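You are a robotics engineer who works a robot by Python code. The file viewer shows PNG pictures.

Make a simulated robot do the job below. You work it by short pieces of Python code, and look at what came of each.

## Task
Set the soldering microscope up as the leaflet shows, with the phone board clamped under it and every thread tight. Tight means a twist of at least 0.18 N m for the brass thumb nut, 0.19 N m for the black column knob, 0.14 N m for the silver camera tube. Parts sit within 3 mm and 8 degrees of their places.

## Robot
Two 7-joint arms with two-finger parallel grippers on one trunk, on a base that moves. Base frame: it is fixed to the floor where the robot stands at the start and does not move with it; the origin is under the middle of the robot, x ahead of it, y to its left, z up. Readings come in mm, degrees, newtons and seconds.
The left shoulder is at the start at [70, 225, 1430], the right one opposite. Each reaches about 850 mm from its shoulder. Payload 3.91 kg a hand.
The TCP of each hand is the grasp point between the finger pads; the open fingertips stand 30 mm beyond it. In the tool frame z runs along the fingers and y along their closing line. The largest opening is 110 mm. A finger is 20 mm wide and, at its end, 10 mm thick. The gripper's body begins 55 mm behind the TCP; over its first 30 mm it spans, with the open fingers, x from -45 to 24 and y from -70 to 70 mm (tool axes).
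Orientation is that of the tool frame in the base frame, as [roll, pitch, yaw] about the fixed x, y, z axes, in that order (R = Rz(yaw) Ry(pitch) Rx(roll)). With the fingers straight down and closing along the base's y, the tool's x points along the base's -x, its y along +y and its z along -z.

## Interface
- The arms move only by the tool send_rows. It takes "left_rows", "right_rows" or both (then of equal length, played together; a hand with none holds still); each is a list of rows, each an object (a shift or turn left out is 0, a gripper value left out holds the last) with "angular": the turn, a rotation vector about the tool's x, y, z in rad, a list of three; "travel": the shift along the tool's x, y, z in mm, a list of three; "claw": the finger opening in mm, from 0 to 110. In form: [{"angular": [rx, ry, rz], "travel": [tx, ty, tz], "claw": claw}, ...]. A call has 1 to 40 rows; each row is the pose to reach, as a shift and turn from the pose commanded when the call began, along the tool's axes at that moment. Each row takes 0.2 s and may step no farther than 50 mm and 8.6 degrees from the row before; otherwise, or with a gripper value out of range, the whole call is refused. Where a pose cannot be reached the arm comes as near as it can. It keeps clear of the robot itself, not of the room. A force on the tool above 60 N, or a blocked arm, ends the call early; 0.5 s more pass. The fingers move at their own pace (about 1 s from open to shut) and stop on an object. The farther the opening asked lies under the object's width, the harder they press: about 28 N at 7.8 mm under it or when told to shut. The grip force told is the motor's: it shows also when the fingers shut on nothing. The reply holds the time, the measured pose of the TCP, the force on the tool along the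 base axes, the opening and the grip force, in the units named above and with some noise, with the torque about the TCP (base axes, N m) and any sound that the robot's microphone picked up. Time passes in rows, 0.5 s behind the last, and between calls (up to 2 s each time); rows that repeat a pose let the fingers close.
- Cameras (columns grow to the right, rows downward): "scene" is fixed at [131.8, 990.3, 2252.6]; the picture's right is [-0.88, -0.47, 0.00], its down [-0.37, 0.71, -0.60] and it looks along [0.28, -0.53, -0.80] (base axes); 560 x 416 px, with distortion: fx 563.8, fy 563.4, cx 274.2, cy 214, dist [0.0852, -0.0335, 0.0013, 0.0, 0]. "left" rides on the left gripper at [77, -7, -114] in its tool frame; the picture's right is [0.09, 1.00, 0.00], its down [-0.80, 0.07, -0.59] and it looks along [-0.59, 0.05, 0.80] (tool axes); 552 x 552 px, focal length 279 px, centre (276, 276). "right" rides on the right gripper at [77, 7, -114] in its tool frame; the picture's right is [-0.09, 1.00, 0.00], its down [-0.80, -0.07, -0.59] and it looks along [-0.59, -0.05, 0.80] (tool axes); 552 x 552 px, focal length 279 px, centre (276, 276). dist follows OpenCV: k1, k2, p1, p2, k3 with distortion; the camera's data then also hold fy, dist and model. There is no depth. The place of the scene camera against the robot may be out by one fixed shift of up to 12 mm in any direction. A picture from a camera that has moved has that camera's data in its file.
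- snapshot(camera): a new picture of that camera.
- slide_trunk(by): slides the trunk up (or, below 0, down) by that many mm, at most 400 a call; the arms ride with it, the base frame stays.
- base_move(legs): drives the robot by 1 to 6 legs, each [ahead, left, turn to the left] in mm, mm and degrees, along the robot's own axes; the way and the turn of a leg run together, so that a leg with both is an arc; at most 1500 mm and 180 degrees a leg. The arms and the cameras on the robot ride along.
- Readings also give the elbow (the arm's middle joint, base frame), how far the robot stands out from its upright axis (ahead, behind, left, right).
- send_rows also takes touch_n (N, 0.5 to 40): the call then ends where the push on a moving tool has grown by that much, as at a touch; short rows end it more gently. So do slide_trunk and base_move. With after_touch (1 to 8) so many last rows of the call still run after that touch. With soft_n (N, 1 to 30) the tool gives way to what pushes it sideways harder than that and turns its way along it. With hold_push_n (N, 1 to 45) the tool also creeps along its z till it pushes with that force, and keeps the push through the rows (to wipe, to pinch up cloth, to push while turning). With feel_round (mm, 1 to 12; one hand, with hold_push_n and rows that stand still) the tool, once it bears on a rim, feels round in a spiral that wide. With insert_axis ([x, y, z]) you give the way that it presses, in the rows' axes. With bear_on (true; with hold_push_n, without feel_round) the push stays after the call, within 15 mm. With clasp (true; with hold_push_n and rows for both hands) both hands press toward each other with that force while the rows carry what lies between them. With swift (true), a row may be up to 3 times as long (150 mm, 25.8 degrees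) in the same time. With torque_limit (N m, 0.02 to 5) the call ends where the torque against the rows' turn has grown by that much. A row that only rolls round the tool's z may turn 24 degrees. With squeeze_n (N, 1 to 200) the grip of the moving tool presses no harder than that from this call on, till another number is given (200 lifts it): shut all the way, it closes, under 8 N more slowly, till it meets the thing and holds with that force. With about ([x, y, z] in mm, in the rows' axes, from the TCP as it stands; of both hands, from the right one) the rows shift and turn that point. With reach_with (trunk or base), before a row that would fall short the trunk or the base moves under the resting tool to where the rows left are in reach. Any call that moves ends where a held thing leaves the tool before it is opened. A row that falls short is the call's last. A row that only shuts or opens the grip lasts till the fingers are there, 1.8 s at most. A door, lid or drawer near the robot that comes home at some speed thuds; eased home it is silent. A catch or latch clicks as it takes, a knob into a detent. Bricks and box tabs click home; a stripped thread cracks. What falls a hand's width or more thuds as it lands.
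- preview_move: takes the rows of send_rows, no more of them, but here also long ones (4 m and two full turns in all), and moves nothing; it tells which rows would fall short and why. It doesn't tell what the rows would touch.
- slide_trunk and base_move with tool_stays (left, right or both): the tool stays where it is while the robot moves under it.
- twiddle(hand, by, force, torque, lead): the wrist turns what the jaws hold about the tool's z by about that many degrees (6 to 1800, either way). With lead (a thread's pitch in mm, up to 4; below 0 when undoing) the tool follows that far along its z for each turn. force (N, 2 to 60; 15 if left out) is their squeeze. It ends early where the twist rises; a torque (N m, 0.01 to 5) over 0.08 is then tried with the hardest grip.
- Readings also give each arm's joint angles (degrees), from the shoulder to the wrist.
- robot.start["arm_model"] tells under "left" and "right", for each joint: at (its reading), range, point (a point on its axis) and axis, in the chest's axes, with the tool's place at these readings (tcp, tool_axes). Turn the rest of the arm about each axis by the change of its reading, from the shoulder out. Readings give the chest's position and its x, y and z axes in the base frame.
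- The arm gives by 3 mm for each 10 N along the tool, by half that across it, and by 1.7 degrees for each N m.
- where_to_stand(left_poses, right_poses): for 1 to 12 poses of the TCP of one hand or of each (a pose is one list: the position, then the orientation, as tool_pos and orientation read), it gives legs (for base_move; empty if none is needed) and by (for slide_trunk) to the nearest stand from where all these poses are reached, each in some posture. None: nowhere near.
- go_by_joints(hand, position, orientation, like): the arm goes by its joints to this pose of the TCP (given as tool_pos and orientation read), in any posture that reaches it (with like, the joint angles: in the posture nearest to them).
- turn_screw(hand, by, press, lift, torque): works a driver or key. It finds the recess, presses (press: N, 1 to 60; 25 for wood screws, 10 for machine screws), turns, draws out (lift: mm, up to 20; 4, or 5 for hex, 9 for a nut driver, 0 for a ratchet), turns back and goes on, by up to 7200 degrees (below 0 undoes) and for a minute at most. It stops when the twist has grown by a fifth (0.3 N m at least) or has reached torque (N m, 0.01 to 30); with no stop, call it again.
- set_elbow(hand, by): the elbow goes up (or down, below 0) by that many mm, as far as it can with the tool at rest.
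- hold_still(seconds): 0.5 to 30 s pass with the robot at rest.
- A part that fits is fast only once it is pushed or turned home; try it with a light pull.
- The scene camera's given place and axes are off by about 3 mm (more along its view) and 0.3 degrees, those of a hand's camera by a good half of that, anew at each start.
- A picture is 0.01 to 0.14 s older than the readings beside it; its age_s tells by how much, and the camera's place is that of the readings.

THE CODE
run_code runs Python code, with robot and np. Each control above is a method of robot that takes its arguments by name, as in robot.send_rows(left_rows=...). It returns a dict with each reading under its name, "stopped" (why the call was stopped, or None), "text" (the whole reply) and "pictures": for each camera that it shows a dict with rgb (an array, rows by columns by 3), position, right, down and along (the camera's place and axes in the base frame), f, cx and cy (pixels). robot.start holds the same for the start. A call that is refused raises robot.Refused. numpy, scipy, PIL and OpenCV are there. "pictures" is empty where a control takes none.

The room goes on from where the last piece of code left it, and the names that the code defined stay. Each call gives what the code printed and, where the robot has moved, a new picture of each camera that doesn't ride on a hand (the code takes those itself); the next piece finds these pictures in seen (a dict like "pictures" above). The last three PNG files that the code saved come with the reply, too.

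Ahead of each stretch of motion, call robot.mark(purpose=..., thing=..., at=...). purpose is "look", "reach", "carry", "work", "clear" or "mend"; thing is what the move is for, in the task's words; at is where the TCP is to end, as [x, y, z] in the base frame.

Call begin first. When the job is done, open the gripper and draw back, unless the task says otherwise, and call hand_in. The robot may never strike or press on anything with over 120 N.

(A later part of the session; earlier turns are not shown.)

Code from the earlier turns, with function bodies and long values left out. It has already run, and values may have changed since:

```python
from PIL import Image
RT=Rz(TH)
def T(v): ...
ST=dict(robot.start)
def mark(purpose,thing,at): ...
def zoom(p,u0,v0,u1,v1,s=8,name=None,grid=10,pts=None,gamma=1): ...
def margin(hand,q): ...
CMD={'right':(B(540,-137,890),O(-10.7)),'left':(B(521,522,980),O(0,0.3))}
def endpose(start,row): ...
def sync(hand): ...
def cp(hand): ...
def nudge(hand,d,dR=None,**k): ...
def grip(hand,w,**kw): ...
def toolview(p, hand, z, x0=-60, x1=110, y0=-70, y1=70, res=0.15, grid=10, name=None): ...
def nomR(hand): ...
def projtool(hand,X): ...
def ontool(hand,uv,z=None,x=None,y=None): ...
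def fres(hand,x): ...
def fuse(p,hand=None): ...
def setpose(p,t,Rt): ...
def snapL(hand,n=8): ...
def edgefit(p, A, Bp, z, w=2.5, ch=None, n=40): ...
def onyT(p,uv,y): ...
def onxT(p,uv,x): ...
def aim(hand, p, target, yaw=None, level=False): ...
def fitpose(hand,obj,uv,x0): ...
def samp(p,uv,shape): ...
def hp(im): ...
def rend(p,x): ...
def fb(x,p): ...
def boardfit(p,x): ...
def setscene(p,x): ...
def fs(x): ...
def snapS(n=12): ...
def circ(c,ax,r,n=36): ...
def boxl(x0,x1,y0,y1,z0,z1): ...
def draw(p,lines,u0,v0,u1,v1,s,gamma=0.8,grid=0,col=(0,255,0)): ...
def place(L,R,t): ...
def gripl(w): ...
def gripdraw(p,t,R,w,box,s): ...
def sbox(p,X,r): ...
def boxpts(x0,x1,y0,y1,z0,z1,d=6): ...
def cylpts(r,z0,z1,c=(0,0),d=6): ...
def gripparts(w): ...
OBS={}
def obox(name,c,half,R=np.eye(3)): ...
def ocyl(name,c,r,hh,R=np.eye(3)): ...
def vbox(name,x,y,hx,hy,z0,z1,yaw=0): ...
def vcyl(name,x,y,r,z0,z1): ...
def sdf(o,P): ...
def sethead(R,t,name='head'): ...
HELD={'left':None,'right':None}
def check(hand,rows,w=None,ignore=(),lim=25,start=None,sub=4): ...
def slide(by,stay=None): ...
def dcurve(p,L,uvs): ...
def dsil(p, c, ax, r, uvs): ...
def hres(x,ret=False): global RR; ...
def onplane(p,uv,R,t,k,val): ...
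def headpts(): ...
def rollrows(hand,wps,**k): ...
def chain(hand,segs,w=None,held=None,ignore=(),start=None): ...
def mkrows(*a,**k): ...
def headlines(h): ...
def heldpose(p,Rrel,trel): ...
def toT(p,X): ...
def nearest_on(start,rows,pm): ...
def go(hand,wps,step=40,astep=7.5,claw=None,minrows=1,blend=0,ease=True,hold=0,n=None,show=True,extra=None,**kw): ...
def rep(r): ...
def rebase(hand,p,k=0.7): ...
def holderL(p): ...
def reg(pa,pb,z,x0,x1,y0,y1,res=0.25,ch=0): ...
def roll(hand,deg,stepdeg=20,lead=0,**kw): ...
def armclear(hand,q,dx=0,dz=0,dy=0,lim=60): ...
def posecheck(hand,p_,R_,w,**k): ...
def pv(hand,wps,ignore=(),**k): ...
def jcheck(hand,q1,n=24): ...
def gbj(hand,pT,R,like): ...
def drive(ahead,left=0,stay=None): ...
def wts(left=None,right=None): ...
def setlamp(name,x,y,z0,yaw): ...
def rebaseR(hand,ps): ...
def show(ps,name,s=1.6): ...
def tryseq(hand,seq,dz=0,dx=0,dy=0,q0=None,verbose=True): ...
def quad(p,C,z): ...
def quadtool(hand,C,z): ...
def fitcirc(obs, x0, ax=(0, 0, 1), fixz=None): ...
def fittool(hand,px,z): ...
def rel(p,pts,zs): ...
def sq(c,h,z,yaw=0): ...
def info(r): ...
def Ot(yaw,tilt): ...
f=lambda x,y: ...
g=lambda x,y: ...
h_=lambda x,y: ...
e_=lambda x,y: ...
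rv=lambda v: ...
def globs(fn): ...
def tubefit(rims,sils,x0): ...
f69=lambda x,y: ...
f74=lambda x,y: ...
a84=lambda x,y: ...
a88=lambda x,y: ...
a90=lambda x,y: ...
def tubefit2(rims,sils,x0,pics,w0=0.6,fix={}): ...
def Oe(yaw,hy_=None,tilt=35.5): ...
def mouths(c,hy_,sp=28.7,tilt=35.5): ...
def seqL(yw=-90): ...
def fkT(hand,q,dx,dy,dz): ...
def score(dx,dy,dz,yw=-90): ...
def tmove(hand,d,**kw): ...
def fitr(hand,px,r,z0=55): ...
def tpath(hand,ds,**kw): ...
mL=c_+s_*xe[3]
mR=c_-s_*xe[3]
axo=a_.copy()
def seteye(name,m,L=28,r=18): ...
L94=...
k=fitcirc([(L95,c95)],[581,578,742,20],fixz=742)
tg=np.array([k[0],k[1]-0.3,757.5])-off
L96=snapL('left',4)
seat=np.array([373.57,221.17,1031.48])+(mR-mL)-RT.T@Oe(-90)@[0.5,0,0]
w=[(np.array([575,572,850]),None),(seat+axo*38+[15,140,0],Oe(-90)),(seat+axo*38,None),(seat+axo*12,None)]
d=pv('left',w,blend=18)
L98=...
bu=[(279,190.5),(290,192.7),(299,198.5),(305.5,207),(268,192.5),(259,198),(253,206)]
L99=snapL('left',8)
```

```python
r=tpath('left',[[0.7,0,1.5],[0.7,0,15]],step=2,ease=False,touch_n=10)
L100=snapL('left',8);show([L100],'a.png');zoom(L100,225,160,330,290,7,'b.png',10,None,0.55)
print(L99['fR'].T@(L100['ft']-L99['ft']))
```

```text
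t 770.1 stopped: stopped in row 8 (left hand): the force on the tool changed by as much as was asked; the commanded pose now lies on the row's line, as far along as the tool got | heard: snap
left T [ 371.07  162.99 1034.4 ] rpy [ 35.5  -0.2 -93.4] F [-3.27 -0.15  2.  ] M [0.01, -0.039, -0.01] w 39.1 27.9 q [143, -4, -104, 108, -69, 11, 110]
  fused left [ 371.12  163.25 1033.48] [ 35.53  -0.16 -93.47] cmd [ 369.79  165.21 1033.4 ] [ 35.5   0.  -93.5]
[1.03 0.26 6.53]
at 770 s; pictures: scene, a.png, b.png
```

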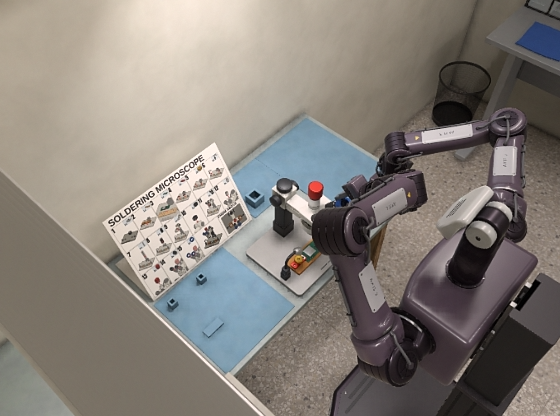

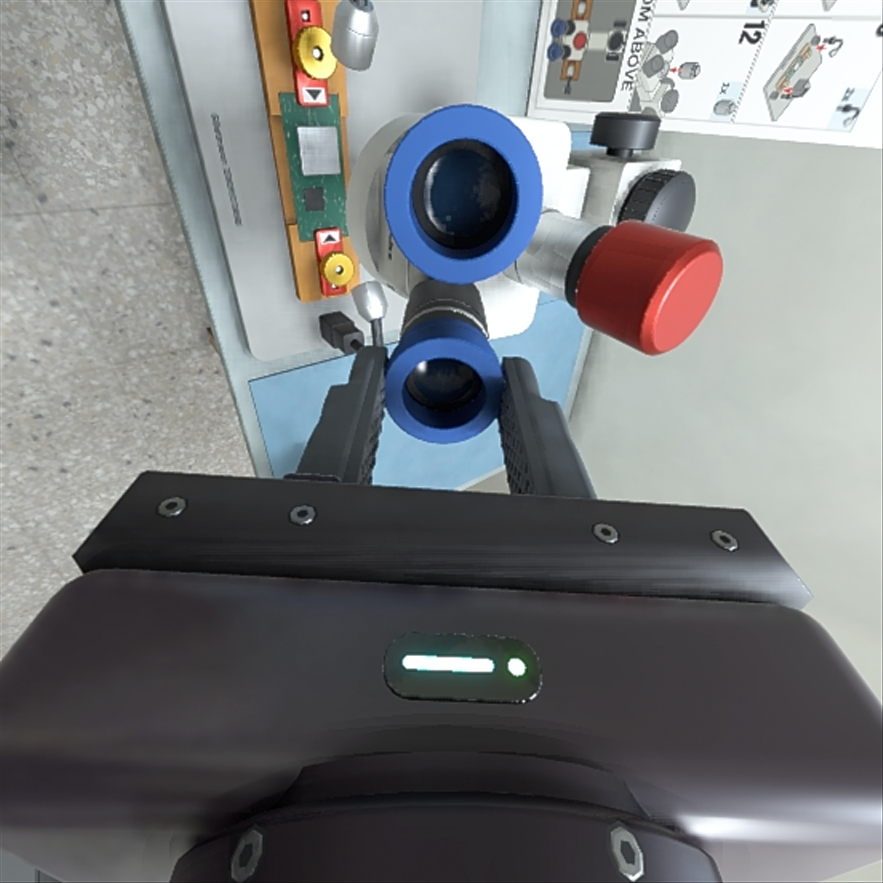

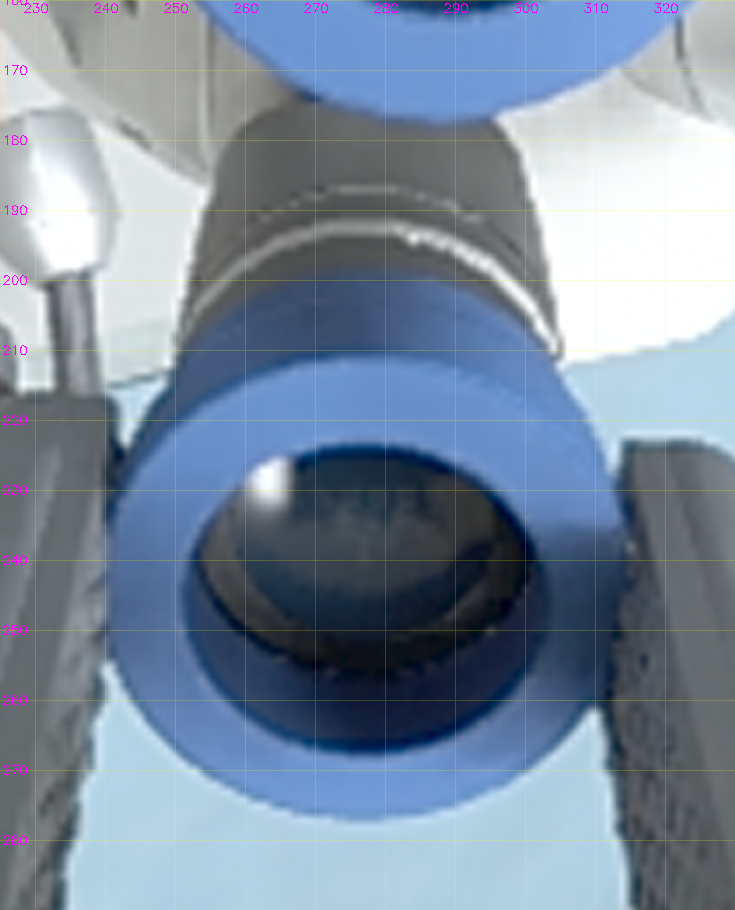

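```python
mark('clear','second blue eyecup',[330,340,1070])
grip('left',56);HELD['left']=None
seteye('eyeR',mR,L=41,r=20.5)
p0,R0=CMD['left'];p1=T(p0+R0@[0,0,-60])
w=[(p1,None)]
if pv('left',w,step=20)>3:
    go('left',w,step=20)
    L101=snapL('left',8)
    w=[(p1+[-5,170,-10],None)]
    if pv('left',w)>15:
        go('left',w)
        L102=snapL('left',8);show([L101,L102],'a.png')
        S10=snapS(16);zoom(S10,230,160,370,310,6.5,'b.png',0)
```

```text
t 771.2 stopped: None | 
left T [ 372.57  164.33 1033.5 ] rpy [ 35.4  -0.1 -93.5] F [ 0.57 -0.57  0.5 ] M [-0.029, -0.008, 0.03] w 56.2 0.0 q [143, -4, -104, 108, -69, 11, 110]
4 rows: every row is in reach
clear: left [(5.9, 'fingers', 'eyeR', 'row 1/4')]
t 772.3 stopped: None | 
left T [ 334.56  167.56 1083.2 ] rpy [ 35.5  -0.1 -93.5] F [-0.61  0.35  0.7 ] M [-0.03, 0.034, 0.03] w 56.2 0.0 q [150, -2, -98, 110, -72, 20, 111]
  fused left [ 334.88  167.49 1082.39] [ 35.51  -0.12 -93.5 ] cmd [ 335.02  167.33 1082.25] [ 35.5   0.  -93.5]
6 rows: every row is in reach
clear: left []
t 773.9 stopped: None | 
left T [ 331.03  341.09 1072.8 ] rpy [ 35.5  -0.1 -93.5] F [ 0.36  0.2  -0.1 ] M [0.019, 0.005, -0.03] w 56.2 0.0 q [152, 33, -101, 138, -74, 16, 103]
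  fused left [ 330.4   339.93 1071.98] [ 35.46  -0.16 -93.49] cmd [ 330.02  337.33 1072.25] [ 35.5   0.  -93.5]
at 774 s; pictures: scene, a.png, b.png
```

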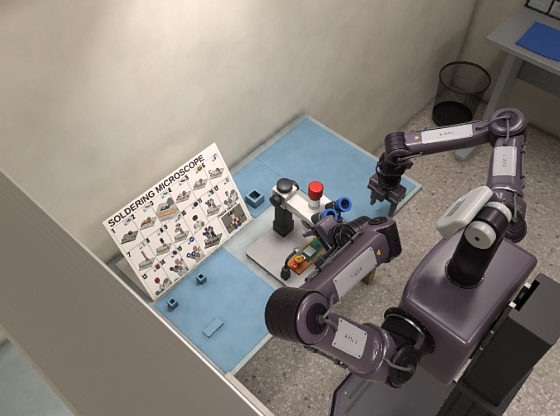

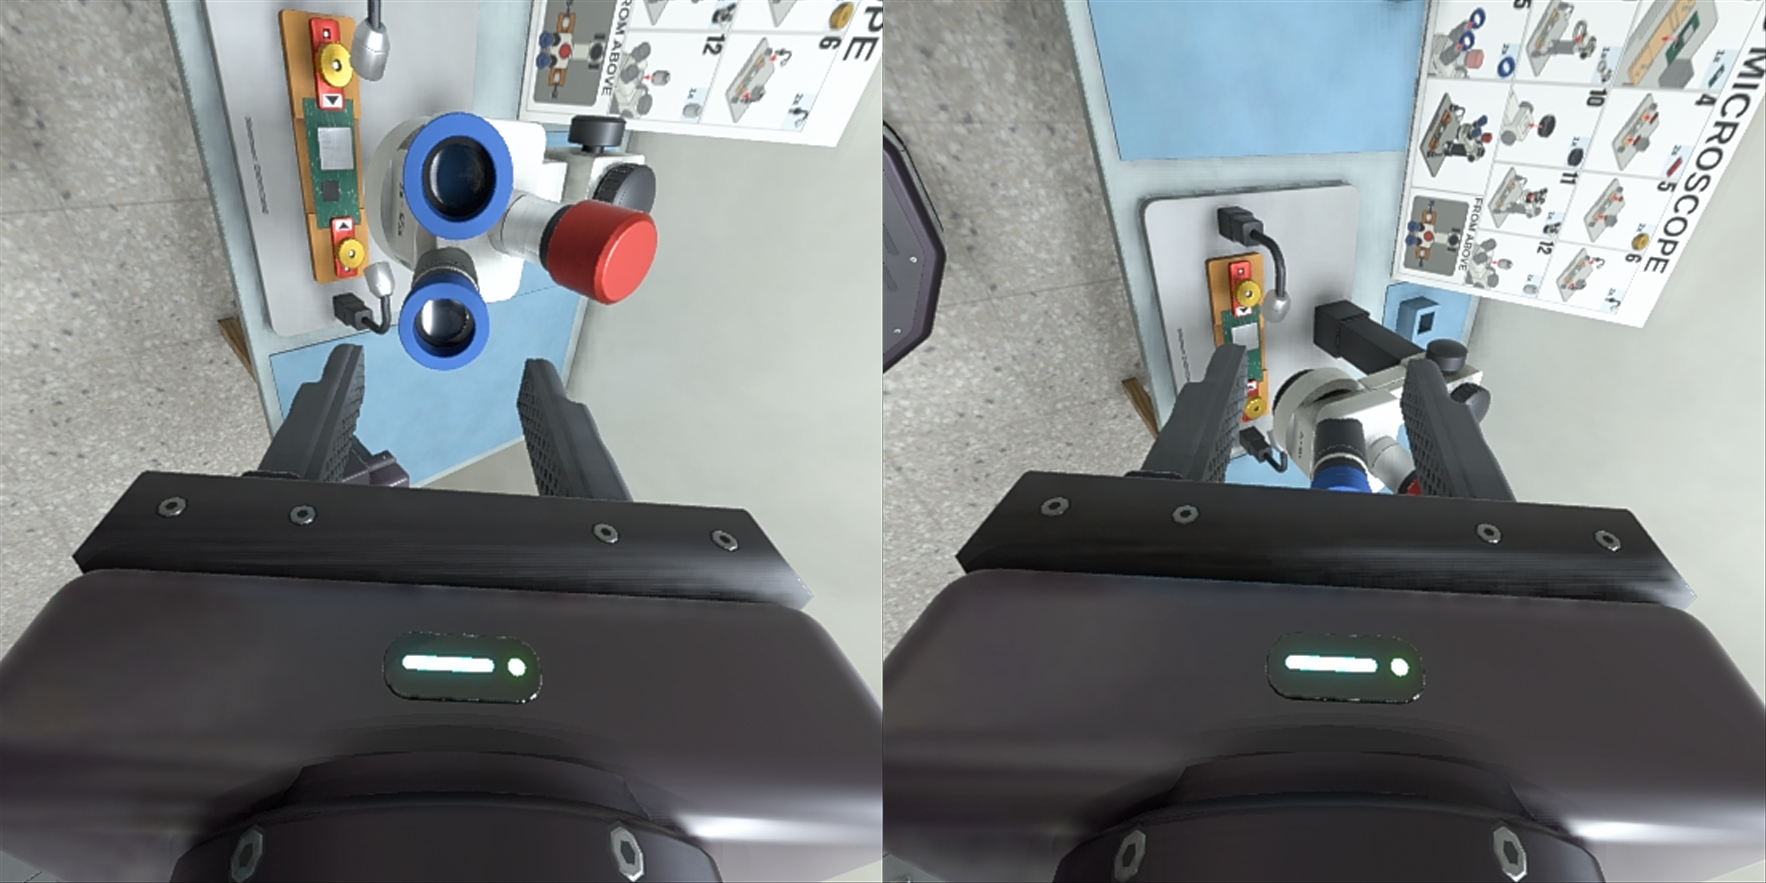

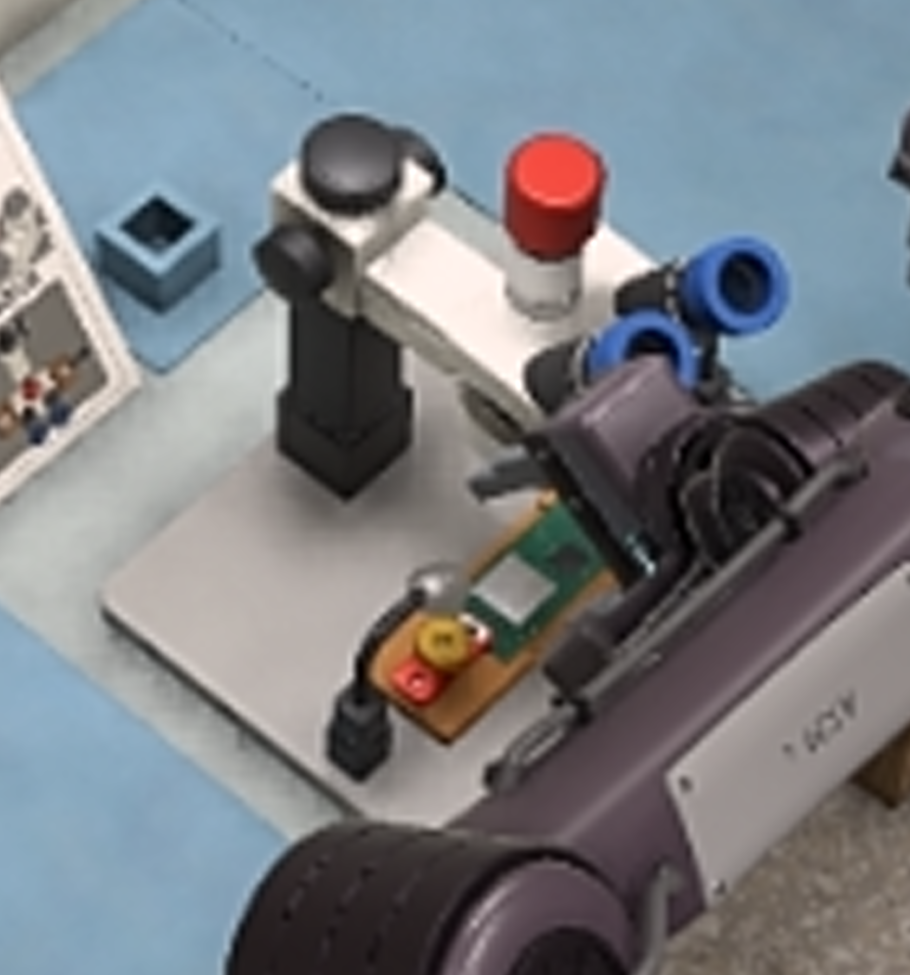

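```python
Image.fromarray(np.hstack([zoom(L102,195,120,270,210,9,None,0,None,0.6),zoom(L102,255,180,390,270,9,None,0,None,0.6)])).save('a.png')
Image.fromarray(np.hstack([zoom(L94,175,10,250,125,7,None,0,None,0.6),zoom(L94,320,120,410,235,7,None,0,None,0.6),zoom(L101,195,155,255,225,11.5,None,0,None,0.6)[:805]])).save('b.png')
Image.fromarray(np.hstack([zoom(L102,225,220,345,320,8,None,0,None,0.7),zoom(L100,320,90,460,230,5.72,None,0,None,0.7)[:800]])).save('c.png')
```

```text
at 774 s; pictures: a.png, b.png, c.png
```

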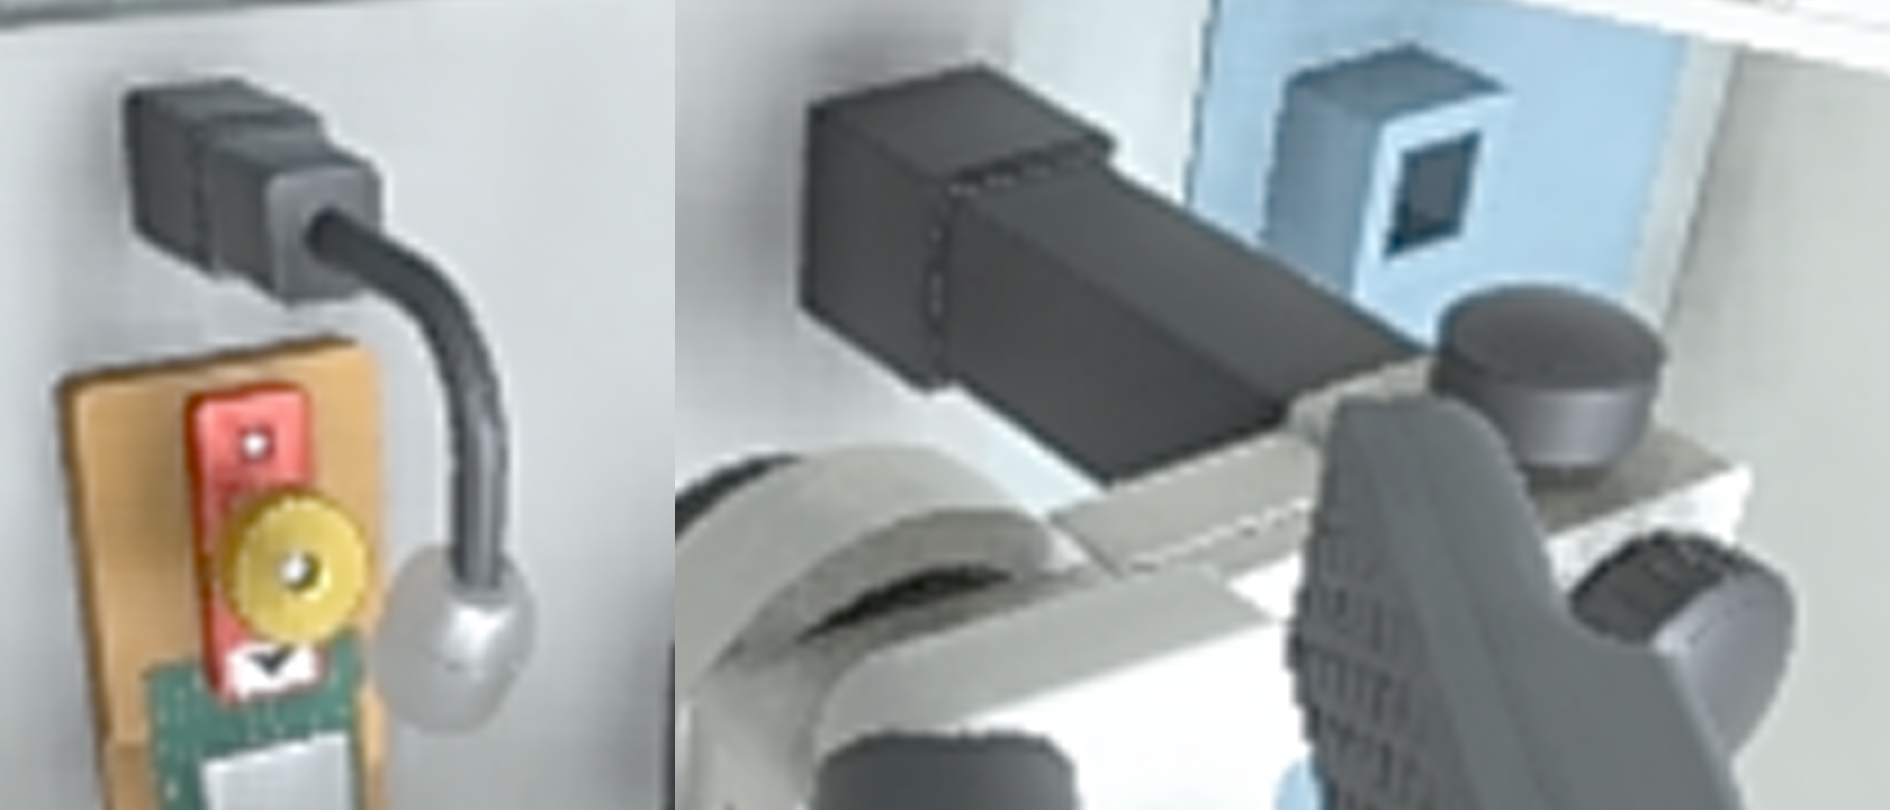

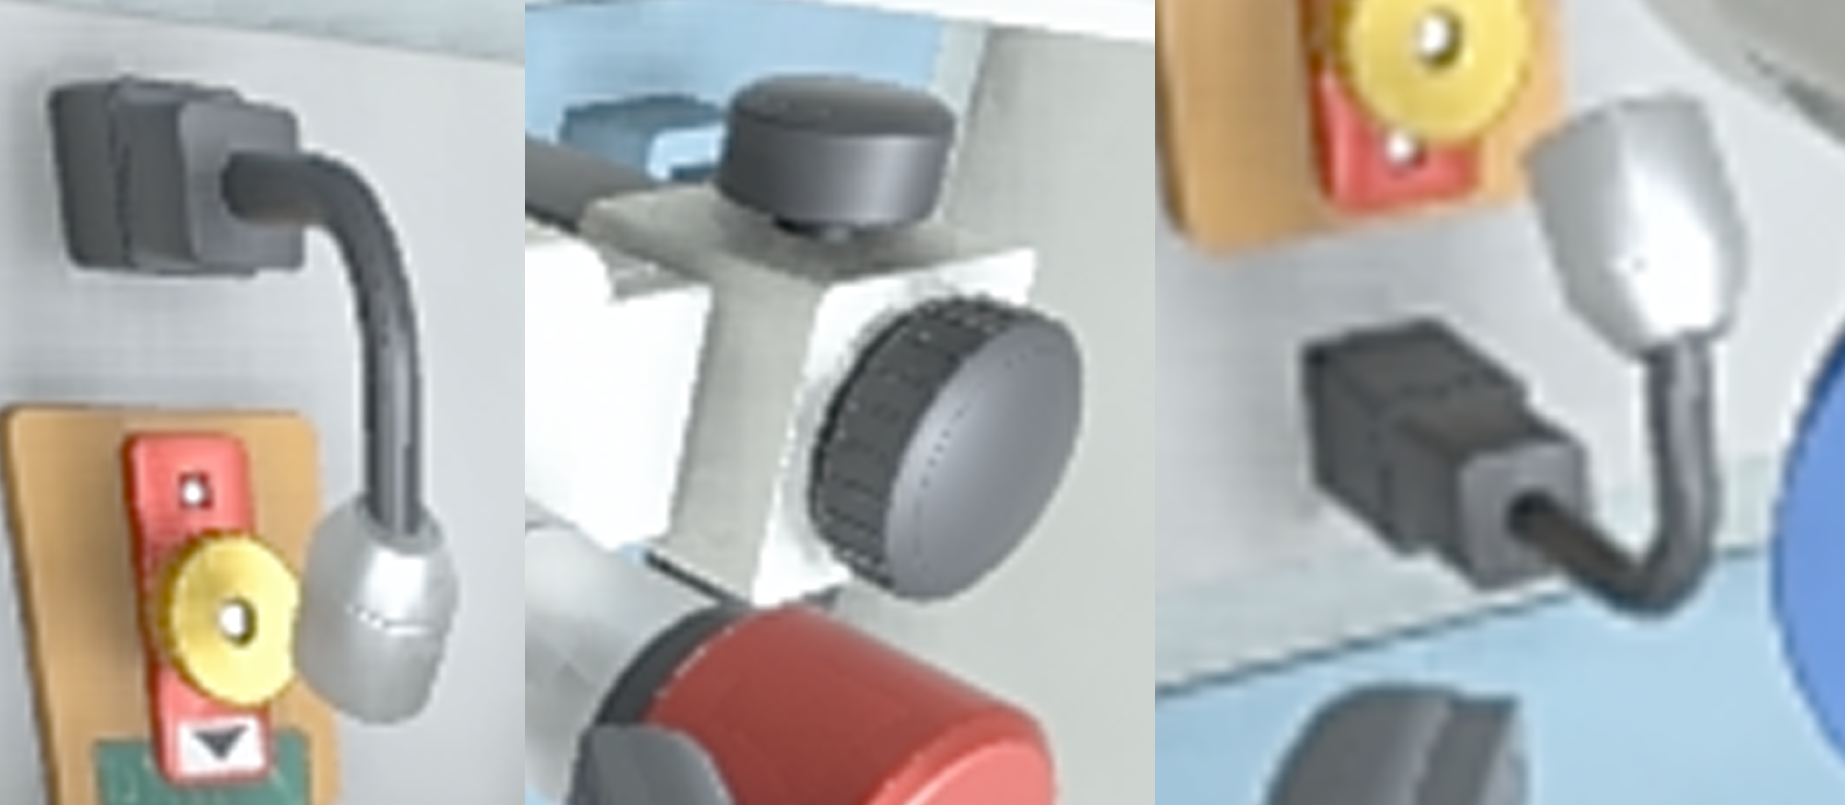

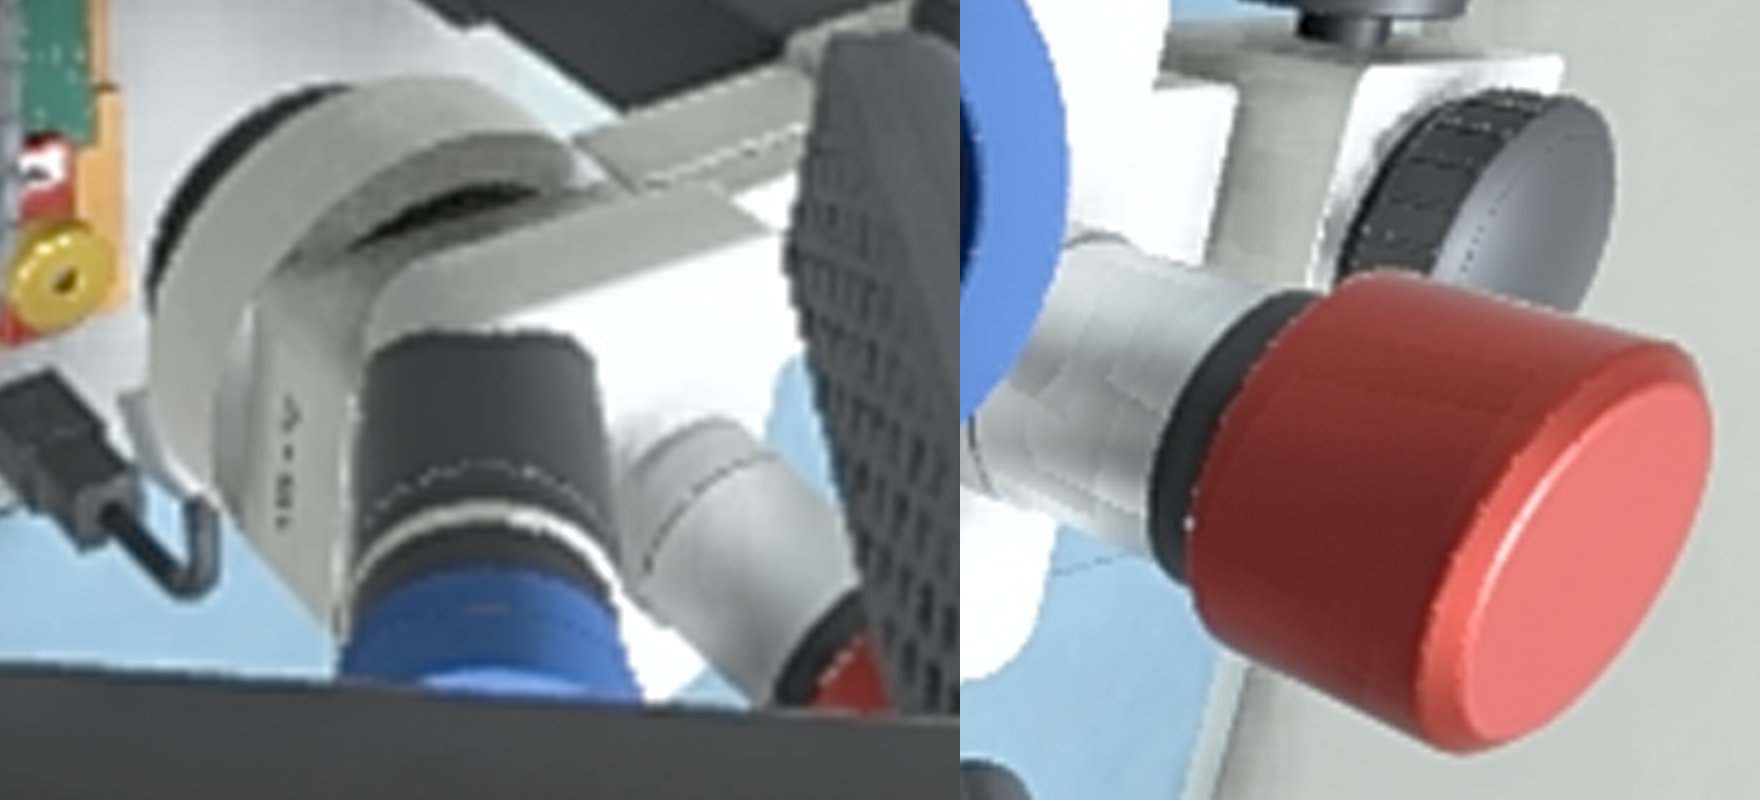

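```python
from PIL import Image
for c in ("scene","left","right"):
    r = robot.snapshot(camera=c)
    p = r["pictures"][c]
    im = Image.fromarray(p["rgb"])
    im = im.resize((im.width*2, im.height*2), Image.LANCZOS)
    im.save(f"final_{c}.png")
print(r["text"])
```

```text
taken
at 774 s; pictures: final_scene.png, final_left.png, final_right.png
```

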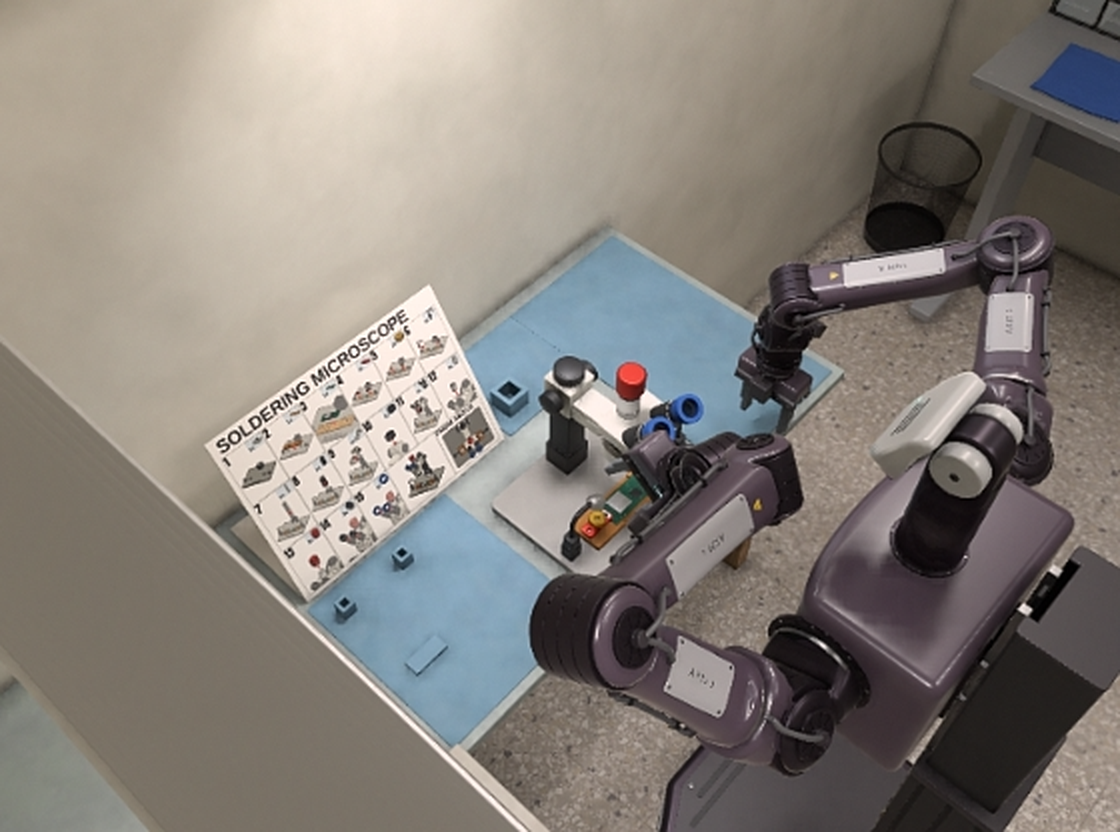

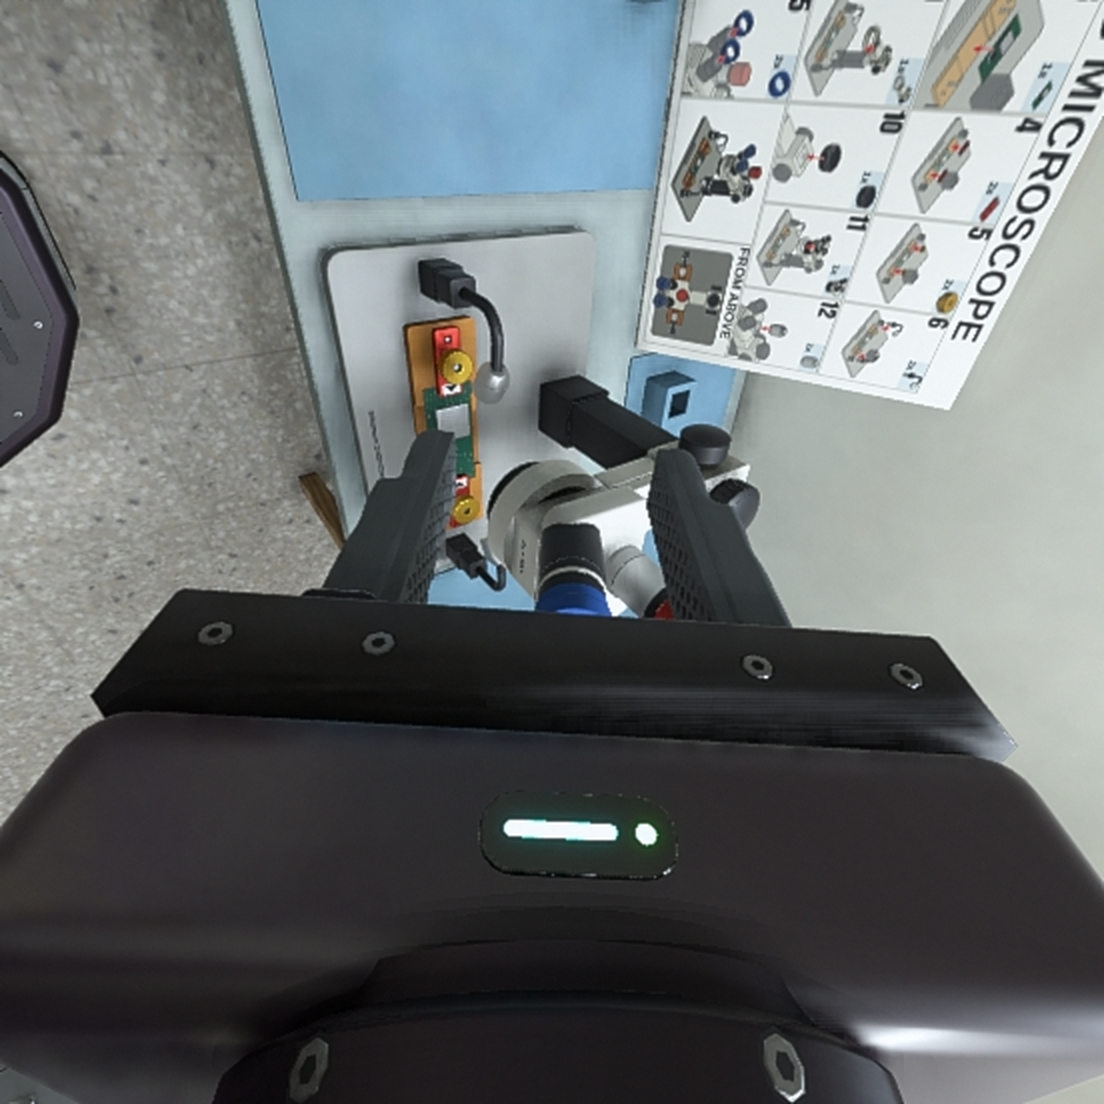

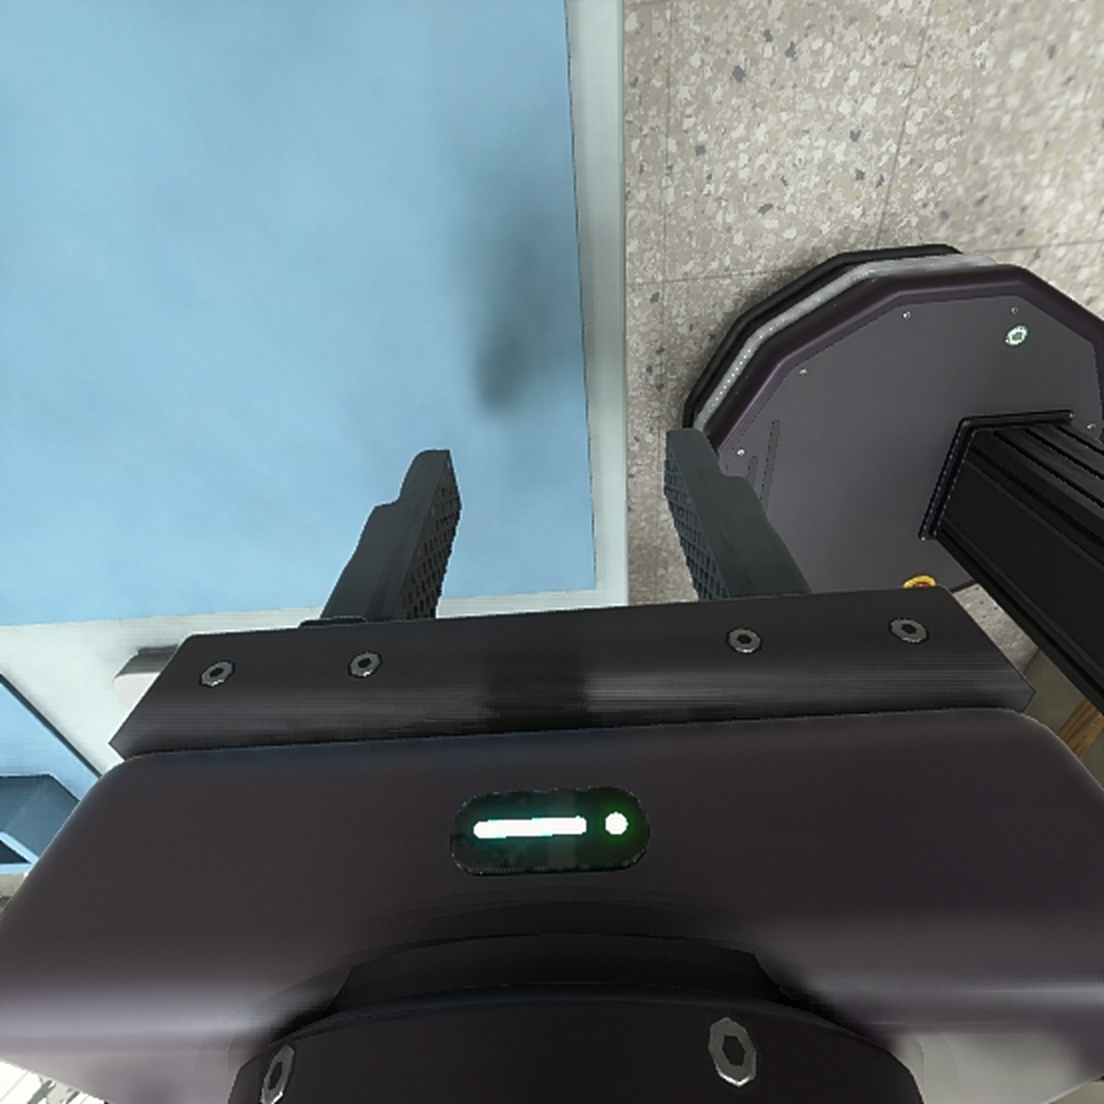

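Request:
hand_in()

```text
Handed in.
```

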